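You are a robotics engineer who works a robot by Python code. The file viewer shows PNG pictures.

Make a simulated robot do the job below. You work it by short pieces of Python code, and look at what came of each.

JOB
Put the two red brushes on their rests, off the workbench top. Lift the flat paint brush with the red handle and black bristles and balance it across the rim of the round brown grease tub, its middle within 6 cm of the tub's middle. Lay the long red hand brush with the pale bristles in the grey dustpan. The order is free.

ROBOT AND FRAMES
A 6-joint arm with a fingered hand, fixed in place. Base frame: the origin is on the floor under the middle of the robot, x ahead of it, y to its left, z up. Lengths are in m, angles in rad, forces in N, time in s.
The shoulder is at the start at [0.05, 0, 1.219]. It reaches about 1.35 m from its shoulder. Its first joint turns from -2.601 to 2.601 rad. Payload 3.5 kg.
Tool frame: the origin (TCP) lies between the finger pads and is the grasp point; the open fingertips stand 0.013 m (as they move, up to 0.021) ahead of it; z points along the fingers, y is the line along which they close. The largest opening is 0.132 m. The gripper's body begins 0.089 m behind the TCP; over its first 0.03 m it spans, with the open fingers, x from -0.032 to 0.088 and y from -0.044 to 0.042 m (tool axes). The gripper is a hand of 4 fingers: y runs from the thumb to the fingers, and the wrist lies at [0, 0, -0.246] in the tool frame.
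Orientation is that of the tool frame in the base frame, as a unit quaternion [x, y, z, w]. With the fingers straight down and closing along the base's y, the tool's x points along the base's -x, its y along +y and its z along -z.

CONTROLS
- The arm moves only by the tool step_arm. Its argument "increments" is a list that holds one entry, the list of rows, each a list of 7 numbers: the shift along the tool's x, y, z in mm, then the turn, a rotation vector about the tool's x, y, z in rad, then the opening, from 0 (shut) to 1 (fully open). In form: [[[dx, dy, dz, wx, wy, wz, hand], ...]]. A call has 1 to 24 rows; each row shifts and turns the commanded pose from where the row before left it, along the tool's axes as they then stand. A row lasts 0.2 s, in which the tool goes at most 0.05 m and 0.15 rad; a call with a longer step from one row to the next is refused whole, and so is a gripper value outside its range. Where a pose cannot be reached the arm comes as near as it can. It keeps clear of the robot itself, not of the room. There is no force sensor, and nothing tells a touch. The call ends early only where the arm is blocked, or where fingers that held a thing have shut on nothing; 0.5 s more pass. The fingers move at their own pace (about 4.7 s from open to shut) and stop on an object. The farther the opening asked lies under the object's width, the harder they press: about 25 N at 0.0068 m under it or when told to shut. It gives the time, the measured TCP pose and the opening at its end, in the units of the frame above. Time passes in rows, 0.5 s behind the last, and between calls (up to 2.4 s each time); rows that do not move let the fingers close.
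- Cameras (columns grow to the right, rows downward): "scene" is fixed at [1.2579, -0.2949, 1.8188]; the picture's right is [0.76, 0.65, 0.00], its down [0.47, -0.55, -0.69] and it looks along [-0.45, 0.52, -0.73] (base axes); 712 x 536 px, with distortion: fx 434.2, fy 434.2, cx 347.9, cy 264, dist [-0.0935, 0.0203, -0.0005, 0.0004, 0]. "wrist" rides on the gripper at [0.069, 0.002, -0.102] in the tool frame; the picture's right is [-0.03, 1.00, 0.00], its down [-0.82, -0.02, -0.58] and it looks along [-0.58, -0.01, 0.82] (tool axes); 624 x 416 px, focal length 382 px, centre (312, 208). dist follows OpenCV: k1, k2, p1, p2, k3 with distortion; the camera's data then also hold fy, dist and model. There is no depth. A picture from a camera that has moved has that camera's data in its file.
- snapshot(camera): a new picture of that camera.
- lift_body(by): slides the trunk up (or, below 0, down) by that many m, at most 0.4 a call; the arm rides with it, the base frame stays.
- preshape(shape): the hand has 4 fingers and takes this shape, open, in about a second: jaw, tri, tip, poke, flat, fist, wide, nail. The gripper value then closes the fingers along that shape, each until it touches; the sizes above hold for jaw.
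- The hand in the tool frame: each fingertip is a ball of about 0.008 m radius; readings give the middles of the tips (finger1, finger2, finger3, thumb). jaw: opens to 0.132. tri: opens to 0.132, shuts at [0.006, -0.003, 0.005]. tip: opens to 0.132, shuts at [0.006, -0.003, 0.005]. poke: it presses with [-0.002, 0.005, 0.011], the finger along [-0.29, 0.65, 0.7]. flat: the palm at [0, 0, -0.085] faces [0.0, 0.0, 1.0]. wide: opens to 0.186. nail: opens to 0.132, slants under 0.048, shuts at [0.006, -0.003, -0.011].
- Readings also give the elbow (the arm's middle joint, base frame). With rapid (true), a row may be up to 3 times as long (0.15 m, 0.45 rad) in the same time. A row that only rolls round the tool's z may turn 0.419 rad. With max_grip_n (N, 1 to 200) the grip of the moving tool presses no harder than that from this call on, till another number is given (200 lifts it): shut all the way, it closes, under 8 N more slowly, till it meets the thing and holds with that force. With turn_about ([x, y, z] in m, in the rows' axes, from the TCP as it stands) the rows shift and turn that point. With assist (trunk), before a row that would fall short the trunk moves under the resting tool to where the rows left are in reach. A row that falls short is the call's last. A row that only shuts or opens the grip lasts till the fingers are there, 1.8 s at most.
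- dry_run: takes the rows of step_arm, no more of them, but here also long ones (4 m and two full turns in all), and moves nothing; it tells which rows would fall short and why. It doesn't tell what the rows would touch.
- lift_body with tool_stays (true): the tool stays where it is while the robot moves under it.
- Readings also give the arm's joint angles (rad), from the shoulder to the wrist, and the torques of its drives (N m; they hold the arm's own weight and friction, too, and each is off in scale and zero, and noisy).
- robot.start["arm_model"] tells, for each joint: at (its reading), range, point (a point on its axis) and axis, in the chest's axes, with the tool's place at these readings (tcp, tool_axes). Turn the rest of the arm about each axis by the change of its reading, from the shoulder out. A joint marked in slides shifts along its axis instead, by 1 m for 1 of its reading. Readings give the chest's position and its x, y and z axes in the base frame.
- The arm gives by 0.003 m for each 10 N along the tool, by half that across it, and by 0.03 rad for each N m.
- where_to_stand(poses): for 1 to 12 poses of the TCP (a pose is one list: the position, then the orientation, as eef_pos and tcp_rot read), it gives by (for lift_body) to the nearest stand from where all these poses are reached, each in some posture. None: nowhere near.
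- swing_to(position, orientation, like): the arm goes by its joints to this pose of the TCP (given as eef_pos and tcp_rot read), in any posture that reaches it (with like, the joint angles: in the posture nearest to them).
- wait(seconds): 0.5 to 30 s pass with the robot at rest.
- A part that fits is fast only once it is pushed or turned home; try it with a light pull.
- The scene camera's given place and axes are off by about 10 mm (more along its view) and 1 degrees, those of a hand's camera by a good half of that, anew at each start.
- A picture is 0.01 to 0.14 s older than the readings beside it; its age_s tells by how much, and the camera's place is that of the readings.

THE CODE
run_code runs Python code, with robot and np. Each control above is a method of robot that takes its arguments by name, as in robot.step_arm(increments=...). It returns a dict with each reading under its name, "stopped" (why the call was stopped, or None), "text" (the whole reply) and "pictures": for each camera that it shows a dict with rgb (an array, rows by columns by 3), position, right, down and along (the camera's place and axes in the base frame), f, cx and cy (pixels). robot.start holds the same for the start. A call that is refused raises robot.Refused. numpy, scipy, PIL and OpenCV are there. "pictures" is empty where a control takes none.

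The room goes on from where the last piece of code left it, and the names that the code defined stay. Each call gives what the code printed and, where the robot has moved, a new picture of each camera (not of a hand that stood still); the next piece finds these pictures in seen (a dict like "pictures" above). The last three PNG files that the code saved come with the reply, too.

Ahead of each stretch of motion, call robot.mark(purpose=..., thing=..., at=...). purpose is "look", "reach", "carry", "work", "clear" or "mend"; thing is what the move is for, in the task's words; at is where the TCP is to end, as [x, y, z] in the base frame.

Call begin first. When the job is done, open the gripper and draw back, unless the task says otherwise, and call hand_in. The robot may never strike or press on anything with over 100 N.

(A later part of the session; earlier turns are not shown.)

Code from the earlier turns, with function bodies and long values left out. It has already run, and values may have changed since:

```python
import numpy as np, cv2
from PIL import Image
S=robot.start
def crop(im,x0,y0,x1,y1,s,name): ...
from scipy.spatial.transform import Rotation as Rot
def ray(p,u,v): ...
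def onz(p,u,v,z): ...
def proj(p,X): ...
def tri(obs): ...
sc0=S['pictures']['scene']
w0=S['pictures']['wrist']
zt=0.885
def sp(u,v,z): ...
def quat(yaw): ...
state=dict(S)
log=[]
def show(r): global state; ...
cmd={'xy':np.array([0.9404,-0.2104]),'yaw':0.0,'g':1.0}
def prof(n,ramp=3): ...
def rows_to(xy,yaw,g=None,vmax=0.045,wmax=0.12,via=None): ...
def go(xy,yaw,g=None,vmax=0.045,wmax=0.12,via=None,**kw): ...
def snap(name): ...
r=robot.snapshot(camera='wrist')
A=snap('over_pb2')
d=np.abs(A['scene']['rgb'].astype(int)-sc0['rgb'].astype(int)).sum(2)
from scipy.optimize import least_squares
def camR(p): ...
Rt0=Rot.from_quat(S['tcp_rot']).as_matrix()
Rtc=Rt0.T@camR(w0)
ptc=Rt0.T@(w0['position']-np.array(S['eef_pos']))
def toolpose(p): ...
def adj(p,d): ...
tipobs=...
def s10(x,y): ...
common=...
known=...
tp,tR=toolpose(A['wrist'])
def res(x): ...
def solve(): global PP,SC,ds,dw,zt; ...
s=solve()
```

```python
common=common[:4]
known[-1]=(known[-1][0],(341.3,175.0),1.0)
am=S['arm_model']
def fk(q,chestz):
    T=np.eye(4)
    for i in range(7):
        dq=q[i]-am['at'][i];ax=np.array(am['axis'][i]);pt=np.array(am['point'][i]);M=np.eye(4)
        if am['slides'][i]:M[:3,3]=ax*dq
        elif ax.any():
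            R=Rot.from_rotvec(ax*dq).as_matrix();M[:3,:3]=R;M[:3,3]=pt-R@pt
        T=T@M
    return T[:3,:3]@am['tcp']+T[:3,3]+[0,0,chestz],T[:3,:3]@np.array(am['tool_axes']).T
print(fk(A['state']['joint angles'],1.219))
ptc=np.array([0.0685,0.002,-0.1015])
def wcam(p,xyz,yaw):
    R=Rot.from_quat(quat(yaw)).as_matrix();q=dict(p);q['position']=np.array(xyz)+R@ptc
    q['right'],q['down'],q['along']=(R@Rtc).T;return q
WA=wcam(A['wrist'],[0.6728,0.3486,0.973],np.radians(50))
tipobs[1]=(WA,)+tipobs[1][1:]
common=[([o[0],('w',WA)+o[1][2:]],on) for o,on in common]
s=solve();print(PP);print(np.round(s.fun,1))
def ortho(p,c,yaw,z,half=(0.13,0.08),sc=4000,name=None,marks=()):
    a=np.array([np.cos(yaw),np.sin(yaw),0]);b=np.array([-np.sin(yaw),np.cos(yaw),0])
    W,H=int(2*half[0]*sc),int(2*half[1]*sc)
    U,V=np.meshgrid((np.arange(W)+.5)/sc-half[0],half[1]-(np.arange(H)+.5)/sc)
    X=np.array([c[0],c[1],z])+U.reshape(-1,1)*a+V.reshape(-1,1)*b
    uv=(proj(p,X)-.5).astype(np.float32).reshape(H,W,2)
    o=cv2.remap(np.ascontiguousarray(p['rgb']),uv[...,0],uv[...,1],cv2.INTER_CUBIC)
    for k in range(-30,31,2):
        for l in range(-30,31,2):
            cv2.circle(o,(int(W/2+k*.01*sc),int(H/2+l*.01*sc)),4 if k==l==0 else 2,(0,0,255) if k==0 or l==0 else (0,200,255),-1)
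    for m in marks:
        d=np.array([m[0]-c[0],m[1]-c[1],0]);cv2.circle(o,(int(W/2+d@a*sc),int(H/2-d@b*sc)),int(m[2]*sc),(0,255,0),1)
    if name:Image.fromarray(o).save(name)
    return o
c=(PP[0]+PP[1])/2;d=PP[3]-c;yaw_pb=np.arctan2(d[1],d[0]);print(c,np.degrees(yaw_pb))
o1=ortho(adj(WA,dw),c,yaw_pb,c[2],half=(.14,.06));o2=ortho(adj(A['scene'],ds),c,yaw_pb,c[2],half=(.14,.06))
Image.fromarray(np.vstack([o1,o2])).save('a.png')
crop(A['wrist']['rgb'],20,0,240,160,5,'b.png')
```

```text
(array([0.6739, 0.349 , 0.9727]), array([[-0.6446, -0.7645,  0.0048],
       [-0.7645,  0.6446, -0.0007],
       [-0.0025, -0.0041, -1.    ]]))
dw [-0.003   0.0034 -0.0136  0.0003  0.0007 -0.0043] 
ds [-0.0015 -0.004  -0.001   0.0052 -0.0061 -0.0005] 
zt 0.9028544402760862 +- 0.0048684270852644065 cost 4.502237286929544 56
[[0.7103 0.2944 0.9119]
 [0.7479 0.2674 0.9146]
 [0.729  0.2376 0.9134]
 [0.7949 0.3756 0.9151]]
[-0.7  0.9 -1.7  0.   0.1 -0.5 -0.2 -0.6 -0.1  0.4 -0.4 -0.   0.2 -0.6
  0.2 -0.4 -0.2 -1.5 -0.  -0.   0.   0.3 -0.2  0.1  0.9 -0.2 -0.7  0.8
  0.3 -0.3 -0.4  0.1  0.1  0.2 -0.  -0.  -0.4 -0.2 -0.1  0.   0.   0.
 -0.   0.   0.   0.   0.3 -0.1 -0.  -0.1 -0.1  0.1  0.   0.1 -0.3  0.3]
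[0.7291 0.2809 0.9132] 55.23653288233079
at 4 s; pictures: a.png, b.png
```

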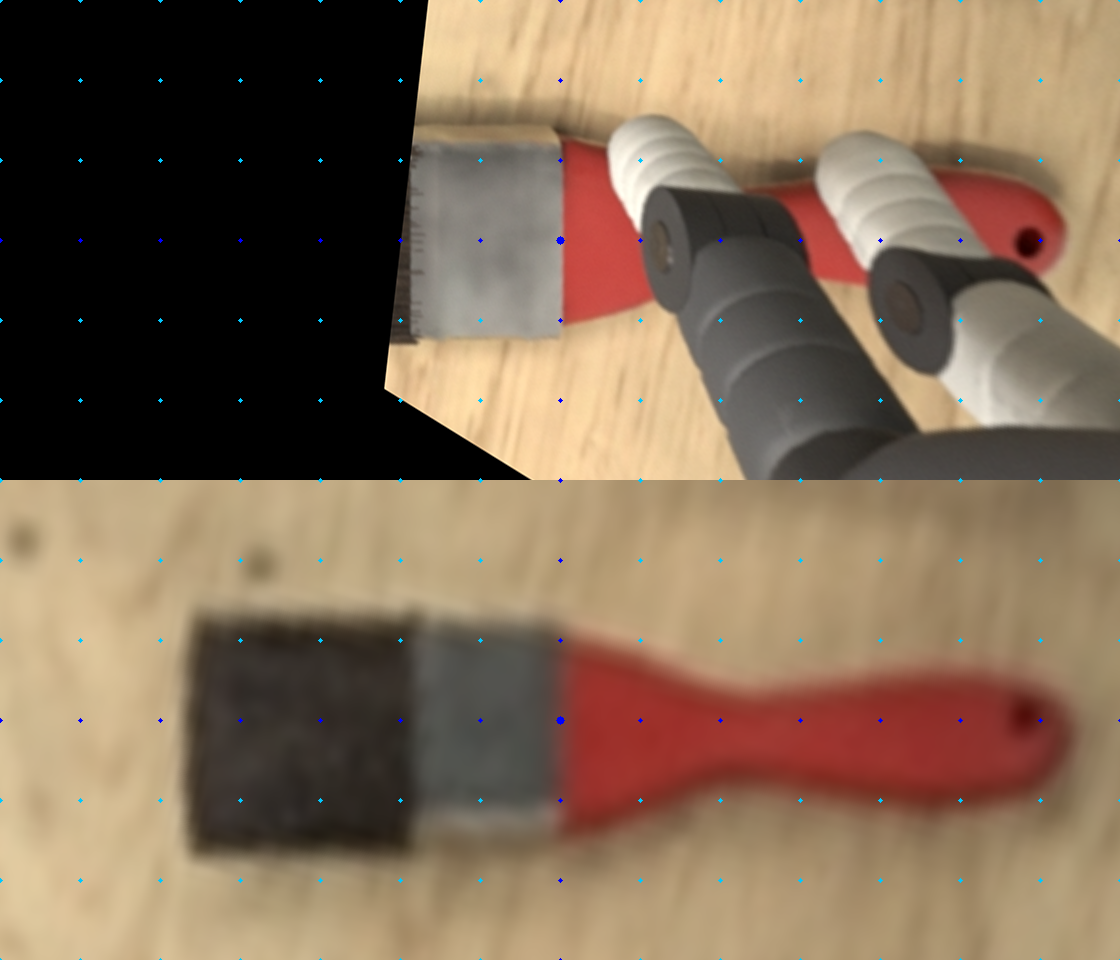

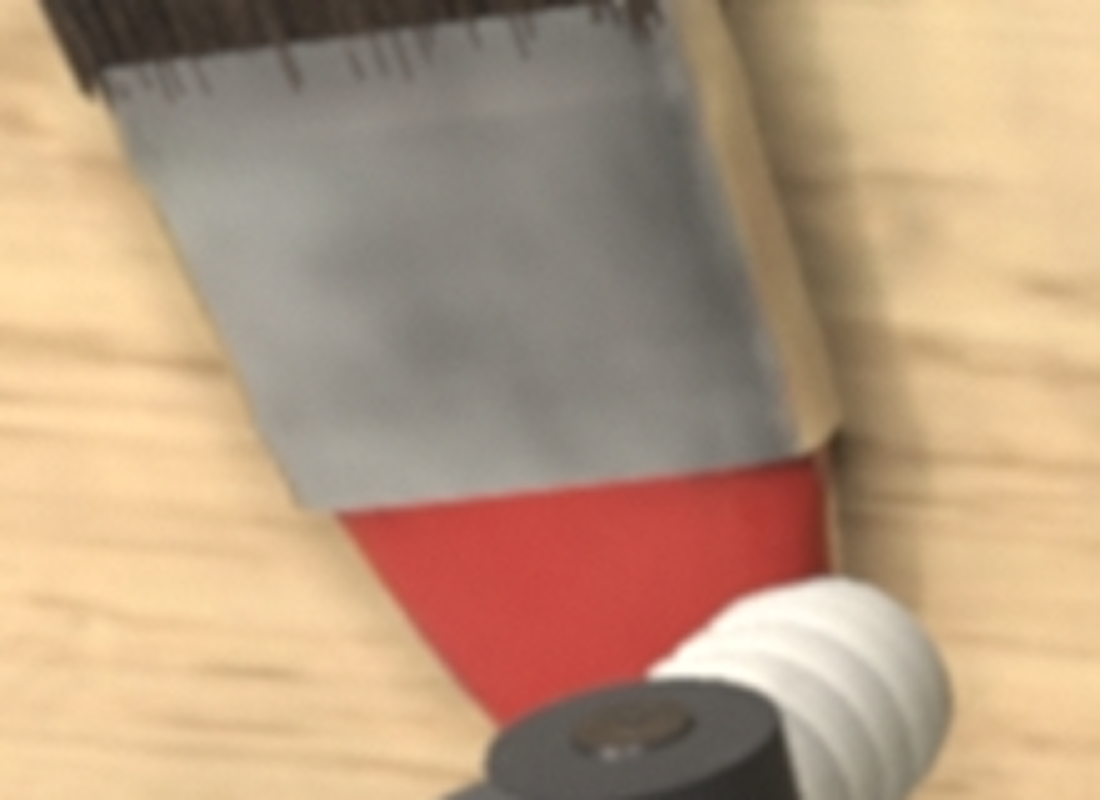

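```python
robot.mark(purpose='reach',thing='flat paint brush with the red handle',at=[0.718,0.265,0.915])
r=go([0.718,0.265],np.radians(55.2),0.56,vmax=0.035)
B=snap('over_pb_b')
print(fk(state['joint angles'],1.219),toolpose(B['wrist']))
crop(B['wrist']['rgb'],0,0,624,416,2,'b.png')
```

```text
t 5.2 pos [0.7181, 0.265, 0.9727] yaw 54.92 zaxis [ 0.0026  0.0036 -1.    ] w 0.0729 stopped None
  tips [[0.0185, 0.0442, 0.0044], [-0.0183, 0.044, 0.0049], [-0.0182, -0.0441, 0.0048], [0.018, -0.0457, 0.005]] 
  q [-0.377, 0.0, 0.098, 0.141, 0.002, -1.567, -2.152] tau [-0.25, -0.06, -0.41, 0.13, -0.11, 0.03, 0.04] trunk [-0.884, 0.086] [-0.0004, 0.0001, 1.2205]
(array([0.7191, 0.2655, 0.9727]), array([[-0.5749, -0.8182,  0.0028],
       [-0.8182,  0.5749,  0.0033],
       [-0.0043, -0.0004, -1.    ]])) (array([0.7183, 0.2654, 0.9736]), array([[-0.575 , -0.8182,  0.0019],
       [-0.8182,  0.575 ,  0.0028],
       [-0.0034,  0.    , -1.    ]]))
at 5 s; pictures: scene, wrist, b.png
```

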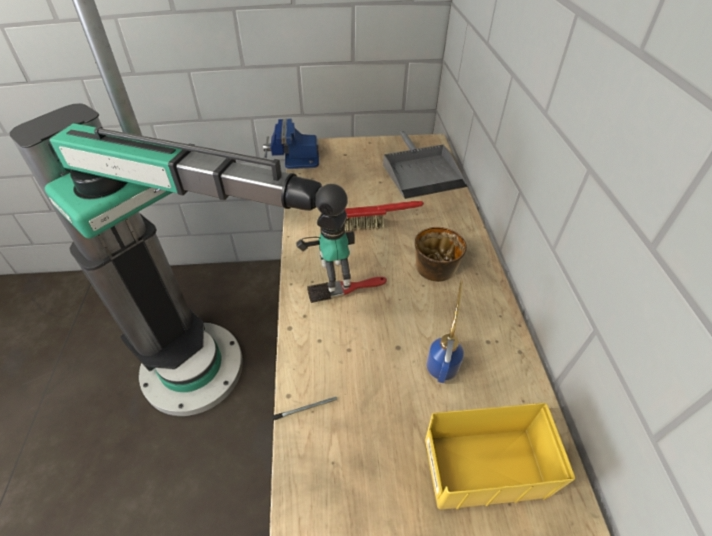

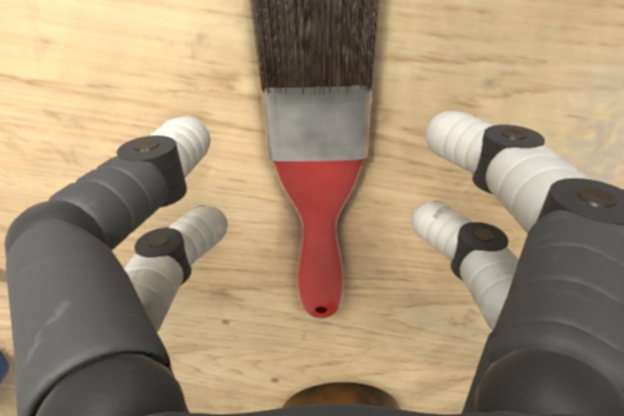

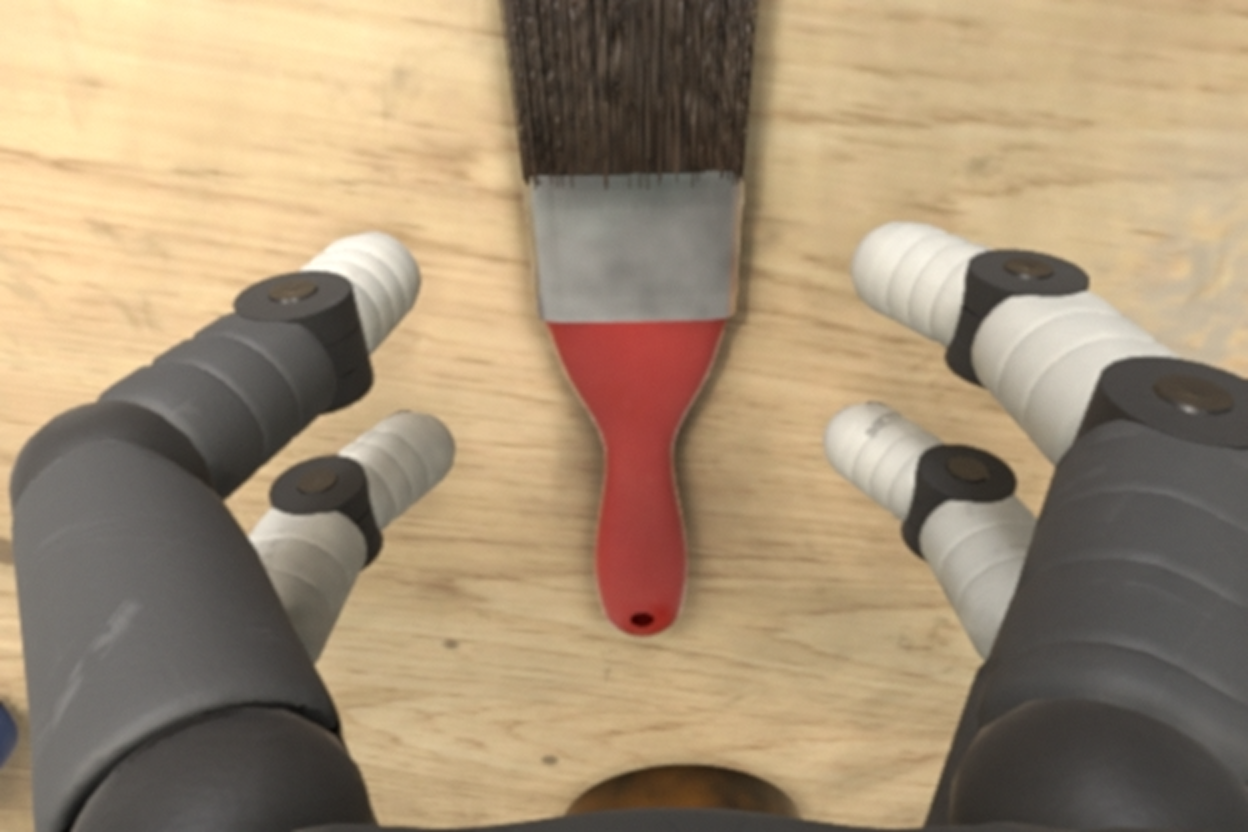

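```python
def wfk(d):
    st=d['state'];t,R=fk(st['joint angles'],st['chest position'][2]-0.0012)
    q=dict(d['wrist']);q['position']=t+R@ptc;q['right'],q['down'],q['along']=(R@Rtc).T;return q
WA=wfk(A);WB=wfk(B)
tipobs[1]=(WA,)+tipobs[1][1:]
common=[
 ([('s',sc0,*s10(450,612)),('w',WA,180,90.5),('w',WB,364,159.3)],False),
 ([('s',sc0,*s10(487,730)),('w',WA,81,102),('w',WB,272,160.8)],False),
 ([('s',sc0,*s10(360,762)),('w',WA,40,19),('w',WB,266,93)],False),
 ([('s',sc0,*s10(869,587)),('w',WA,199.5,275.5),('w',WB,321.2,309.7)],False),
 ([('w',WA,192,360.2),('w',WB,275,380.2)],True)]
s=solve();print(PP);print(np.round(s.fun,1))
def warp(p,c,z,half,sc=2000,img=None):
    W,H=int(2*half[0]*sc),int(2*half[1]*sc)
    U,V=np.meshgrid((np.arange(W)+.5)/sc-half[0],half[1]-(np.arange(H)+.5)/sc)
    X=np.stack([c[0]+U.ravel(),c[1]+V.ravel(),np.full(U.size,z)],1)
    uv=(proj(p,X)-.5).astype(np.float32).reshape(H,W,2)
    return cv2.remap(img,uv[...,0],uv[...,1],cv2.INTER_LINEAR)
def woodmask(rgb):
    h=cv2.cvtColor(np.ascontiguousarray(rgb),cv2.COLOR_RGB2HSV)
    m=((h[...,0]>12)&(h[...,0]<26)&(h[...,1]>50)&(h[...,2]>140)).astype(np.uint8)
    return cv2.erode(m,np.ones((21,21),np.uint8),borderValue=0).astype(np.float32)
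def hp(rgb):
    g=rgb.astype(np.float32).mean(2);return cv2.GaussianBlur(g,(0,0),1)-cv2.GaussianBlur(g,(0,0),4)
def sweep(p,q,c,zs,half=(.14,.14)):
    for z in zs:
        a=warp(p,c,z,half,img=hp(p['rgb']));b=warp(q,c,z,half,img=hp(q['rgb']))
        ma=warp(p,c,z,half,img=woodmask(p['rgb']))>.99;mb=warp(q,c,z,half,img=woodmask(q['rgb']))>.99
        best=[]
        for k in range(-5,6):
            dx,dy=k*np.cos(.6),-k*np.sin(.6);M=np.float32([[1,0,dx],[0,1,dy]])
            b2=cv2.warpAffine(b,M,b.shape[::-1]);m=ma&mb
            best.append(np.corrcoef(a[m],b2[m])[0,1])
        print(round(z,4),m.sum(),round(max(best),3),np.argmax(best)-5)
sweep(adj(WA,dw),adj(WB,dw),(0.73,0.35),np.arange(0.89,0.911,0.002))
```

```text
dw [-0.0032  0.0032 -0.0136 -0.0009  0.0019 -0.004 ] 
ds [-0.0019 -0.0033 -0.0016  0.0063 -0.0052  0.    ] 
zt 0.9026833936525265 +- 0.003055286759027122 cost 5.646736735136242 69
[[0.7111 0.2948 0.9135]
 [0.7489 0.2675 0.9152]
 [0.7292 0.2385 0.9151]
 [0.7956 0.3755 0.916 ]
 [0.8918 0.441  0.9027]]
[-0.8  0.8 -1.7 -0.1  0.2 -0.5 -0.3 -0.5 -0.1  0.4 -0.4  0.   0.2 -0.5
  0.2 -0.4 -0.2 -1.5 -0.   0.   0.1  0.4 -0.2  0.1  0.9 -0.1 -0.7  0.9
  0.3 -0.3 -0.4  0.2  0.   0.3 -0.1  0.  -0.7  0.   0.  -0.2 -0.   0.3
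 -0.  -0.4  0.1  0.4 -0.2 -0.1  0.4  0.2  0.4 -0.8  0.3 -0.1 -0.5 -0.2
 -0.2  0.3  0.1 -0.2 -0.   0.5 -0.  -0.1 -0.   0.1 -0.  -0.2  0.3]
0.89 72109 0.576 -1
0.892 72416 0.635 -1
0.894 72587 0.721 0
0.896 72673 0.799 0
0.898 72626 0.899 1
0.9 72438 0.939 1
0.902 72064 0.939 2
0.904 71561 0.863 2
0.906 70900 0.78 3
0.908 69948 0.683 3
0.91 68757 0.611 4
at 5 s; pictures: none, as the robot has not moved
```

```python
zt=0.901
r=robot.lift_body(by=-0.058);show(r)
C=snap('down_pb');print(fk(state['joint angles'],state['chest position'][2]-0.0012)[0])
crop(C['scene']['rgb'],295,220,405,315,10,'a.png')
```

```text
t 6.5 pos [0.7189, 0.2652, 0.9153] yaw 55.44 zaxis [ 0.0026  0.0036 -1.    ] w 0.0729 stopped None
  tips [[0.0187, 0.0453, 0.0045], [-0.0183, 0.044, 0.0049], [-0.0181, -0.045, 0.0048], [0.018, -0.0457, 0.005]] 
  q [-0.377, 0.0, 0.098, 0.141, 0.002, -1.567, -2.159] tau [-0.05, -0.07, -0.21, -0.25, -0.06, 0.07, -0.01] trunk [-0.826, 0.144] [-0.0008, -0.0005, 1.1617]
[0.7191 0.2655 0.9142]
at 6 s; pictures: scene, wrist, a.png
```

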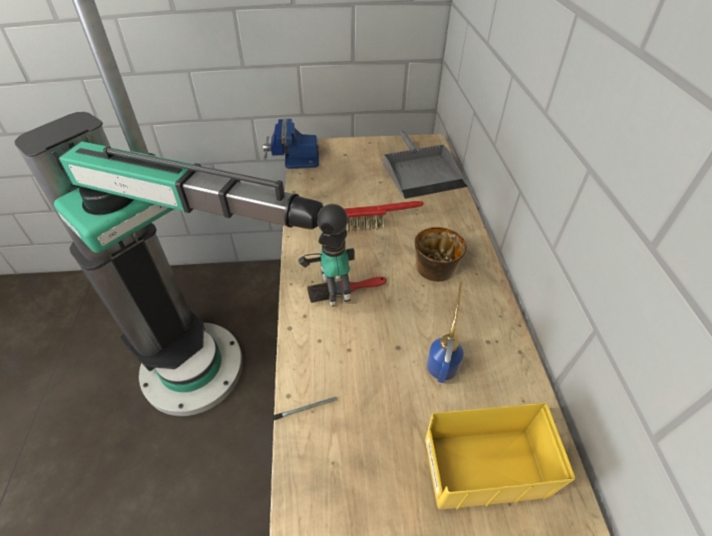

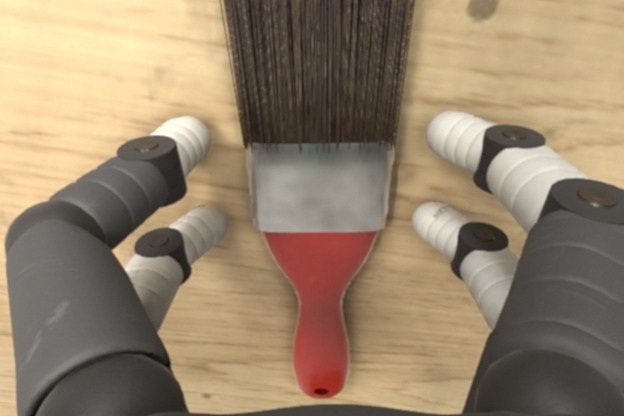

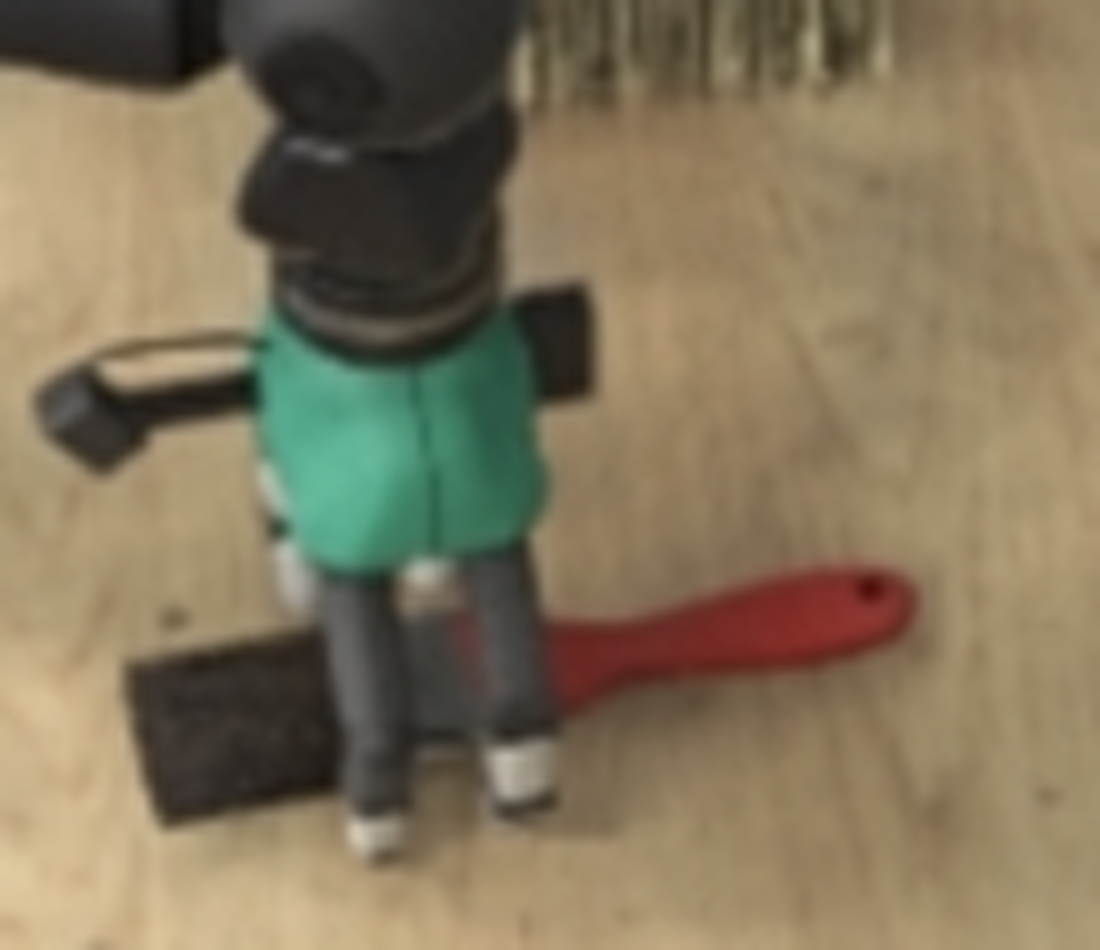

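```python
WC=wfk(C)
for uvB,uvC in (((321.2,309.7),(321,391)),((272,160.8),(259,232)),((364,159.3),(381,229.5))):
    print(tri([(adj(WB,dw),*uvB),(adj(WC,dw),*uvC)]))
r=robot.step_arm(increments=[[[0,0,0,0,0,0,0.0]]],max_grip_n=15);cmd['g']=0.0;show(r)
D=snap('grip_pb')
```

```text
(array([0.7991, 0.3804, 0.9105]), [array([-0.2,  0. ]), array([ 0.2, -0. ])])
(array([0.7507, 0.2688, 0.9112]), [array([0.1, 0. ]), array([-0.1, -0. ])])
(array([0.7118, 0.2975, 0.9091]), [array([ 0.5, -0.1]), array([-0.6,  0.2])])
t 8.2 pos [0.7188, 0.2652, 0.9152] yaw 55.44 zaxis [ 0.0026  0.0036 -1.    ] w 0.0465 stopped None
  tips [[0.0178, 0.0316, 0.0051], [-0.0182, 0.0304, 0.005], [-0.018, -0.0308, 0.0051], [0.017, -0.0306, 0.0051]] 
  q [-0.377, 0.0, 0.098, 0.141, 0.0, -1.567, -2.159] tau [-0.13, -0.08, 0.2, 0.1, -0.04, -0.04, 0.0] trunk [-0.826, 0.144] [-0.0007, -0.0005, 1.1617]
at 8 s; pictures: scene, wrist
```

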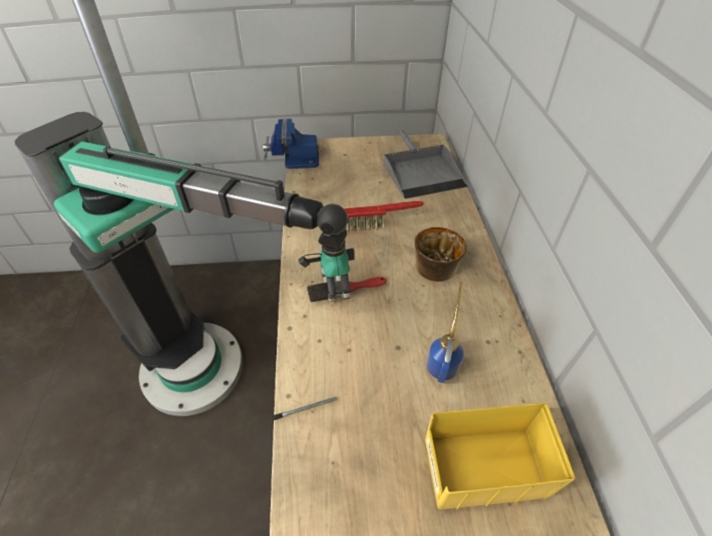

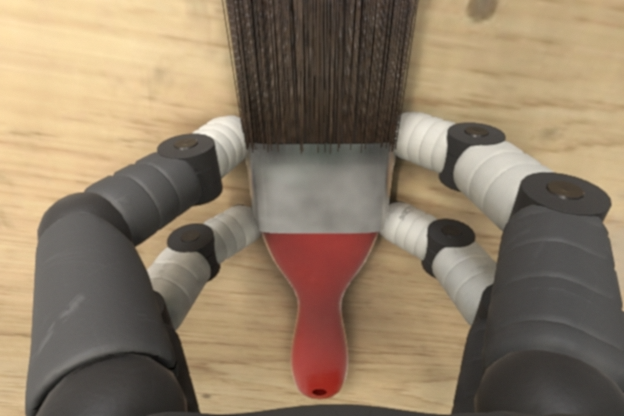

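```python
avg=np.mean([l['scene']['rgb'].astype(float) for l in log],0).astype(np.uint8)
crop(avg,405,218,475,288,14,'a.png')
def a5(x,y):return (290+x/5,110+y/5)
rim=[a5(625,660),a5(885,690),a5(735,587),a5(770,768),a5(660,608),a5(830,612),a5(680,738),a5(850,742)]
base_s=[a5(745,856),a5(680,842),a5(800,843)]
base_A=[(275,359.5),(222,371),(325,376)];base_B=[(340,382.5),(300,392),(385,392)]
def tubres(x):
    cx,cy,rb,rt,h=x;o=[]
    for uv in rim:o.append(np.linalg.norm(onz(SC,*uv,zt+h)[:2]-[cx,cy])-rt)
    for p,L in((SC,base_s),(adj(WA,dw),base_A),(adj(WB,dw),base_B)):
        for uv in L:o.append(np.linalg.norm(onz(p,*uv,zt)[:2]-[cx,cy])-rb)
    return np.array(o)
t=least_squares(tubres,[.87,.54,.055,.07,.09]);print(t.x,t.fun);tub=t.x
```

```text
[0.8806 0.5265 0.056  0.0712 0.0915] [ 0.0005  0.0007  0.0001  0.0021 -0.0006  0.0001 -0.0014 -0.0016 -0.0012
  0.0004  0.0001 -0.0003  0.0014 -0.0003  0.0001 -0.0006  0.0004]
at 8 s; pictures: a.png
```

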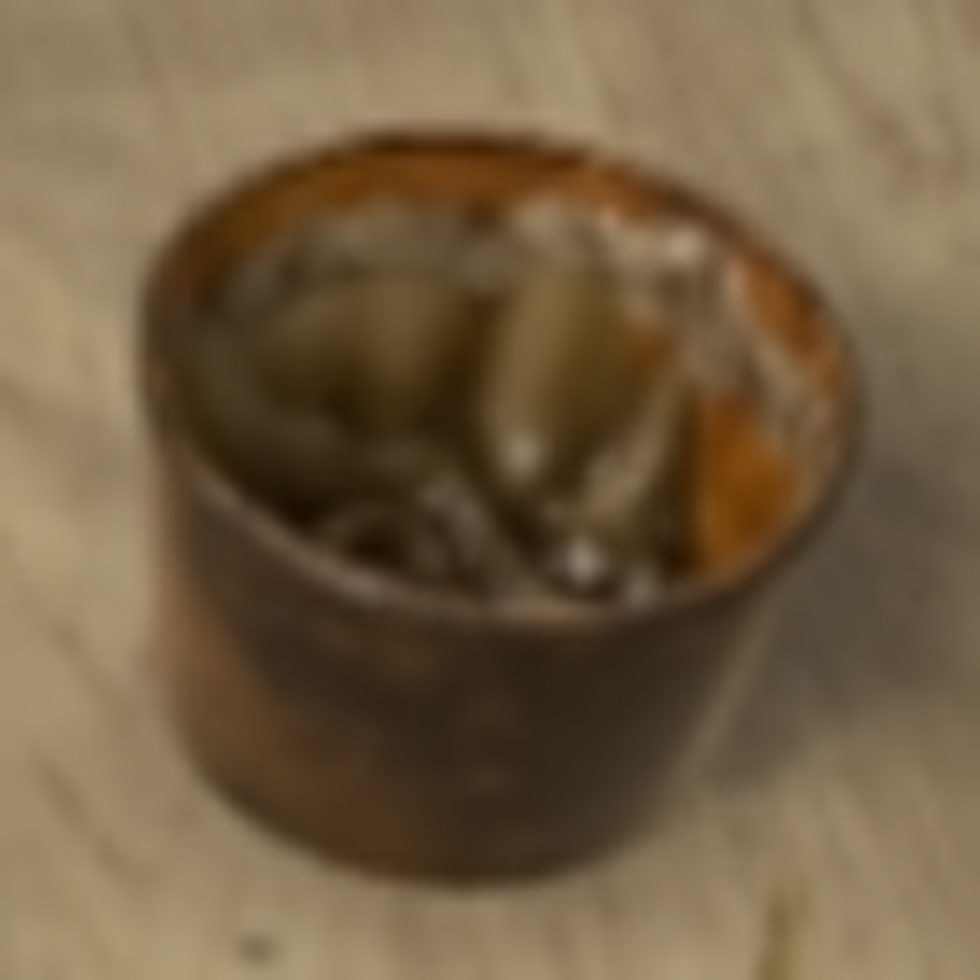

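```python
robot.mark(purpose='carry',thing='flat paint brush onto the rim of the grease tub',at=[0.857,0.493,1.007])
r=robot.lift_body(by=0.125);show(r)
E=snap('lift_pb');WE=wfk(E)
crop(E['scene']['rgb'],280,170,480,320,6,'a.png')
```

```text
t 10.0 pos [0.7193, 0.2668, 1.0413] yaw 55.44 zaxis [ 0.0026  0.0036 -1.    ] w 0.0465 stopped None
  tips [[0.0178, 0.0316, 0.0051], [-0.0182, 0.0304, 0.005], [-0.018, -0.0308, 0.0051], [0.017, -0.0306, 0.0051]] 
  q [-0.379, 0.0, 0.098, 0.141, 0.0, -1.567, -2.159] tau [-0.07, -0.08, 0.25, 0.17, -0.01, 0.0, -0.02] trunk [-0.951, 0.019] [-0.0006, -0.0004, 1.287]
at 10 s; pictures: scene, wrist, a.png
```

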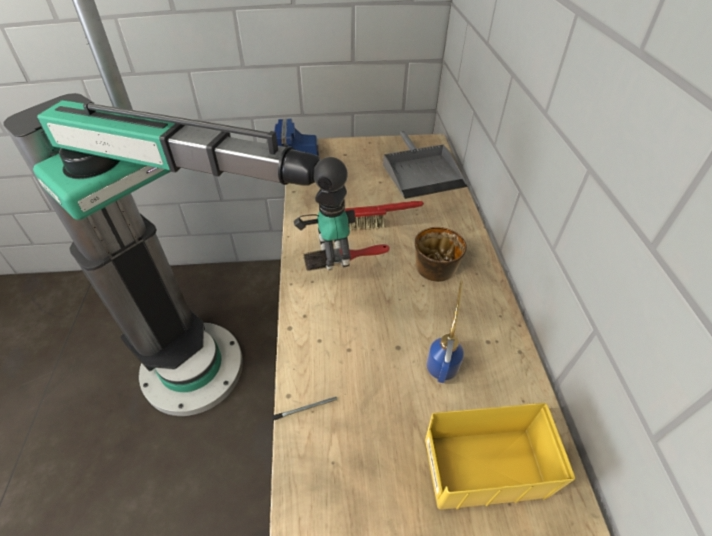

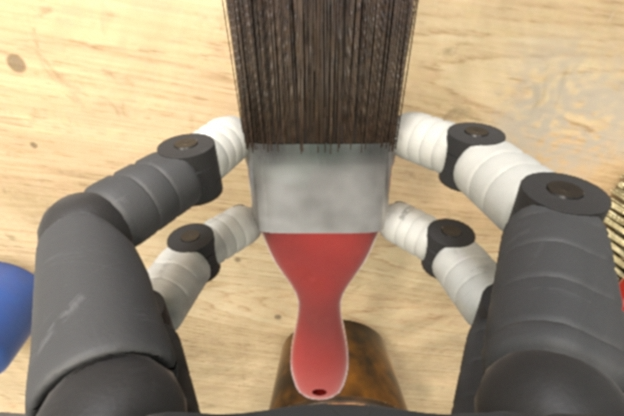

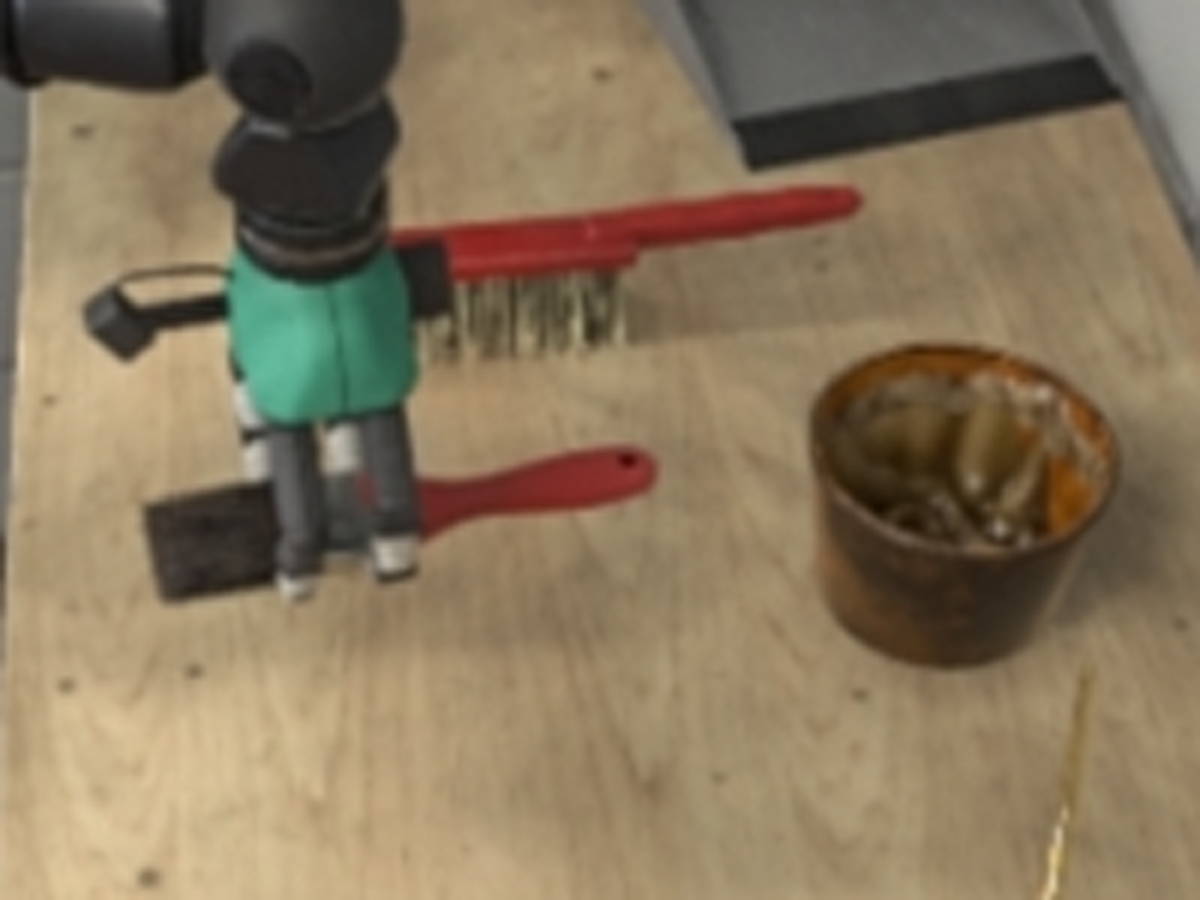

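```python
def sync():
    t,R=fk(state['joint angles'],state['chest position'][2]-0.0012)
    cmd['xy']=(t[:2]+np.array(state['eef_pos'][:2]))/2;cmd['yaw']=float(np.arctan2(-R[1,0],-R[0,0]));print('sync',cmd,t)
sync()
r=go([0.857,0.493],np.radians(55.4),0.0,vmax=0.035)
F=snap('over_tub');WF=wfk(F)
crop(F['scene']['rgb'],380,190,500,290,9,'a.png')
crop(F['wrist']['rgb'],0,0,624,416,2,'b.png')
o=ortho(adj(WF,dw),tub[:2],np.radians(55.4),zt+tub[4],half=(.12,.1),name='c.png',marks=[(tub[0],tub[1],tub[3])])
```

```text
sync {'xy': array([0.719 , 0.2666]), 'yaw': 0.9673131907318643, 'g': 0.0} [0.7188 0.2664 1.0395]
t 12.6 pos [0.8576, 0.4914, 1.039] yaw 55.44 zaxis [ 0.0035  0.0019 -1.    ] w 0.0463 stopped None
  tips [[0.0178, 0.0316, 0.0051], [-0.0182, 0.0304, 0.005], [-0.018, -0.0308, 0.0051], [0.017, -0.0306, 0.0051]] 
  q [-0.548, 0.0, 0.211, 0.253, 0.0, -1.567, -1.99] tau [0.66, -0.07, 0.49, 0.47, 0.02, 0.1, 0.0] trunk [-0.951, 0.019] [0.0003, -0.0002, 1.2858]
at 13 s; pictures: scene, wrist, a.png, b.png, c.png
```

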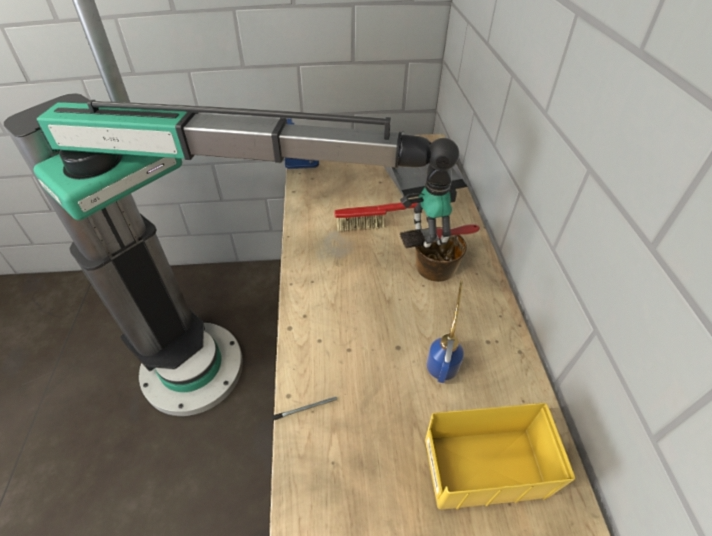

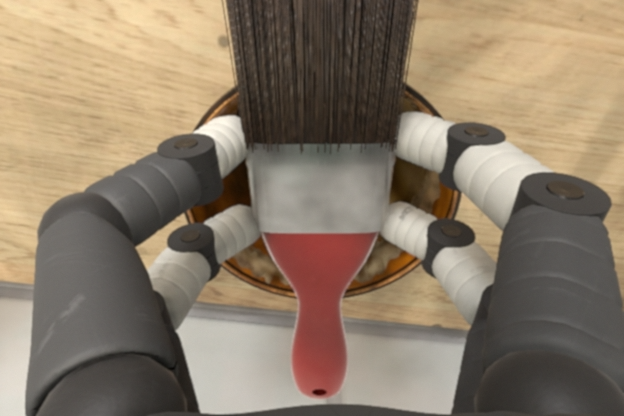

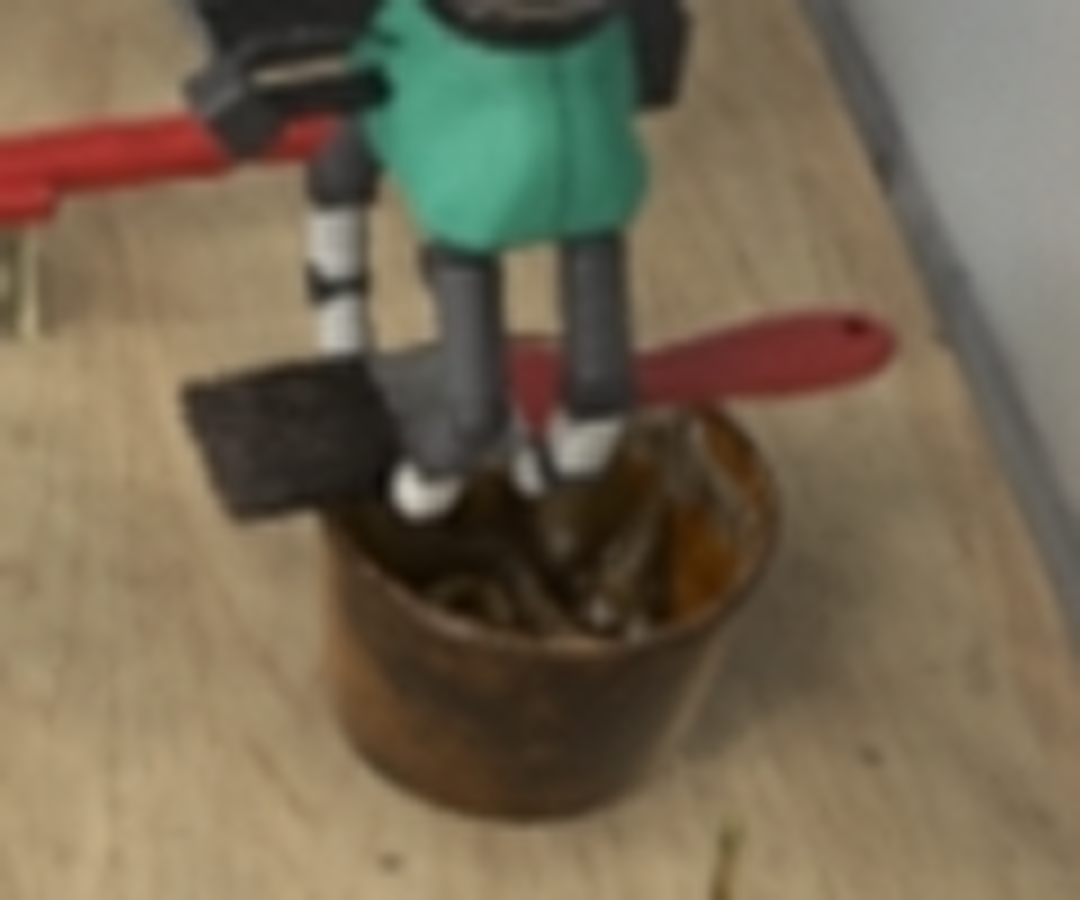

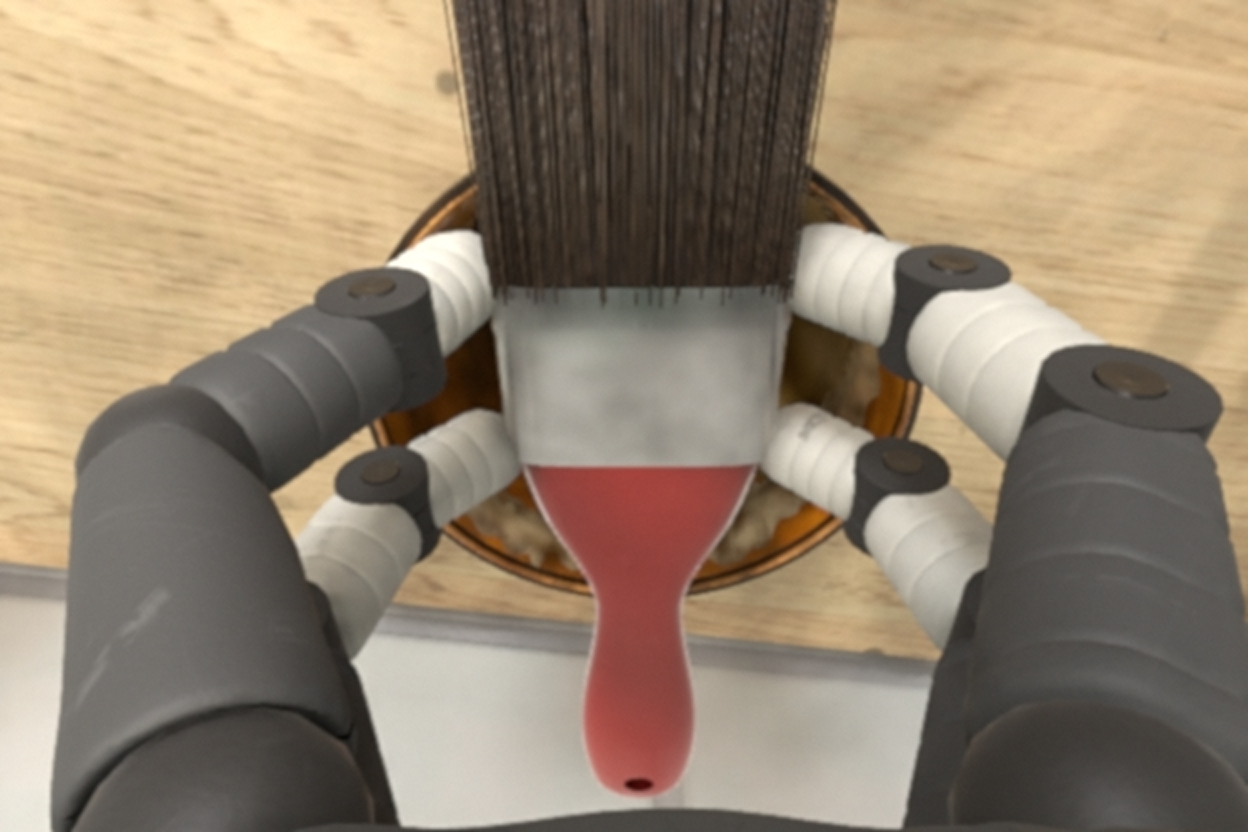

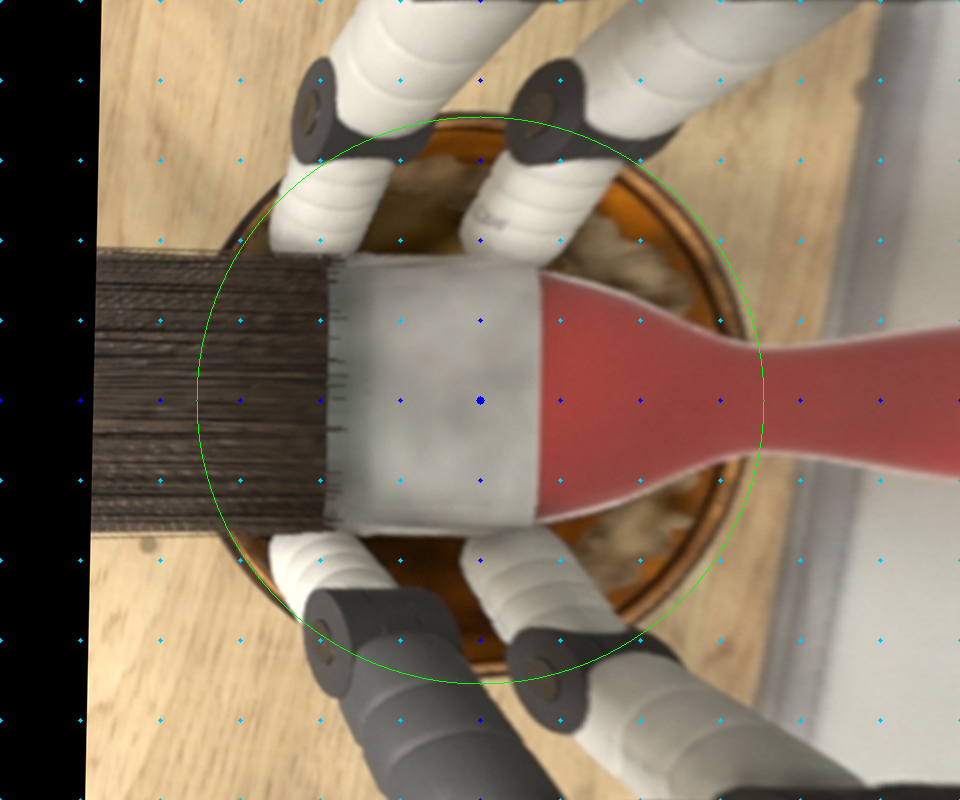

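```python
rimF=[(x/2,y/2) for x,y in[(470,174),(412,222),(812,166),(868,212),(923,390),(914,430),(372,435),(445,538),(520,578),(585,595),(700,594),(770,572),(835,530)]]
rim=[(405+x/14,218+y/14) for x,y in[(138,335),(868,405),(430,123),(560,636),(240,178),(700,195),(290,570),(780,560)]]
def tubres2(x):
    o=list(tubres(x))
    for uv in rimF:o.append(np.linalg.norm(onz(adj(WF,dw),*uv,zt+x[4])[:2]-x[:2])-x[3])
    return np.array(o)
t=least_squares(tubres2,tub);print(t.x,t.fun);tub=t.x
dz=tub[4]-0.125
print(dz)
assert -0.040<dz<-0.028
r=robot.lift_body(by=float(round(dz,4)));show(r)
G=snap('on_tub');WG=wfk(G)
crop(G['scene']['rgb'],380,190,500,290,9,'a.png')
crop(G['wrist']['rgb'],0,0,624,416,2,'b.png')
o=ortho(adj(WG,dw),tub[:2],np.radians(55.4),zt+tub[4],half=(.12,.1),name='c.png',marks=[(tub[0],tub[1],tub[3])])
```

```text
[0.8791 0.5258 0.0553 0.072  0.0903] [-0.0017  0.0019  0.0029 -0.0001  0.0004  0.001  -0.0002 -0.0013 -0.0001
  0.0004  0.0021 -0.0013  0.0016 -0.0011 -0.0007 -0.0004 -0.0005  0.0004
  0.0005  0.0012  0.0011 -0.      0.0002 -0.001  -0.0001 -0.0009 -0.0011
 -0.0007 -0.0009 -0.0016]
-0.03471732029918298
t 13.6 pos [0.857, 0.4926, 1.0073] yaw 55.28 zaxis [ 0.  0. -1.] w 0.0468 stopped None
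  tips [[0.0179, 0.0308, 0.0033], [-0.0182, 0.0305, 0.0039], [-0.0175, -0.0313, 0.0043], [0.017, -0.0306, 0.0051]] 
  q [-0.548, 0.0, 0.213, 0.253, 0.0, -1.571, -1.99] tau [0.17, -0.09, -2.1, -2.07, -0.22, -0.49, 0.01] trunk [-0.916, 0.054] [-0.0016, -0.0012, 1.2522]
at 14 s; pictures: scene, wrist, a.png, b.png, c.png
```

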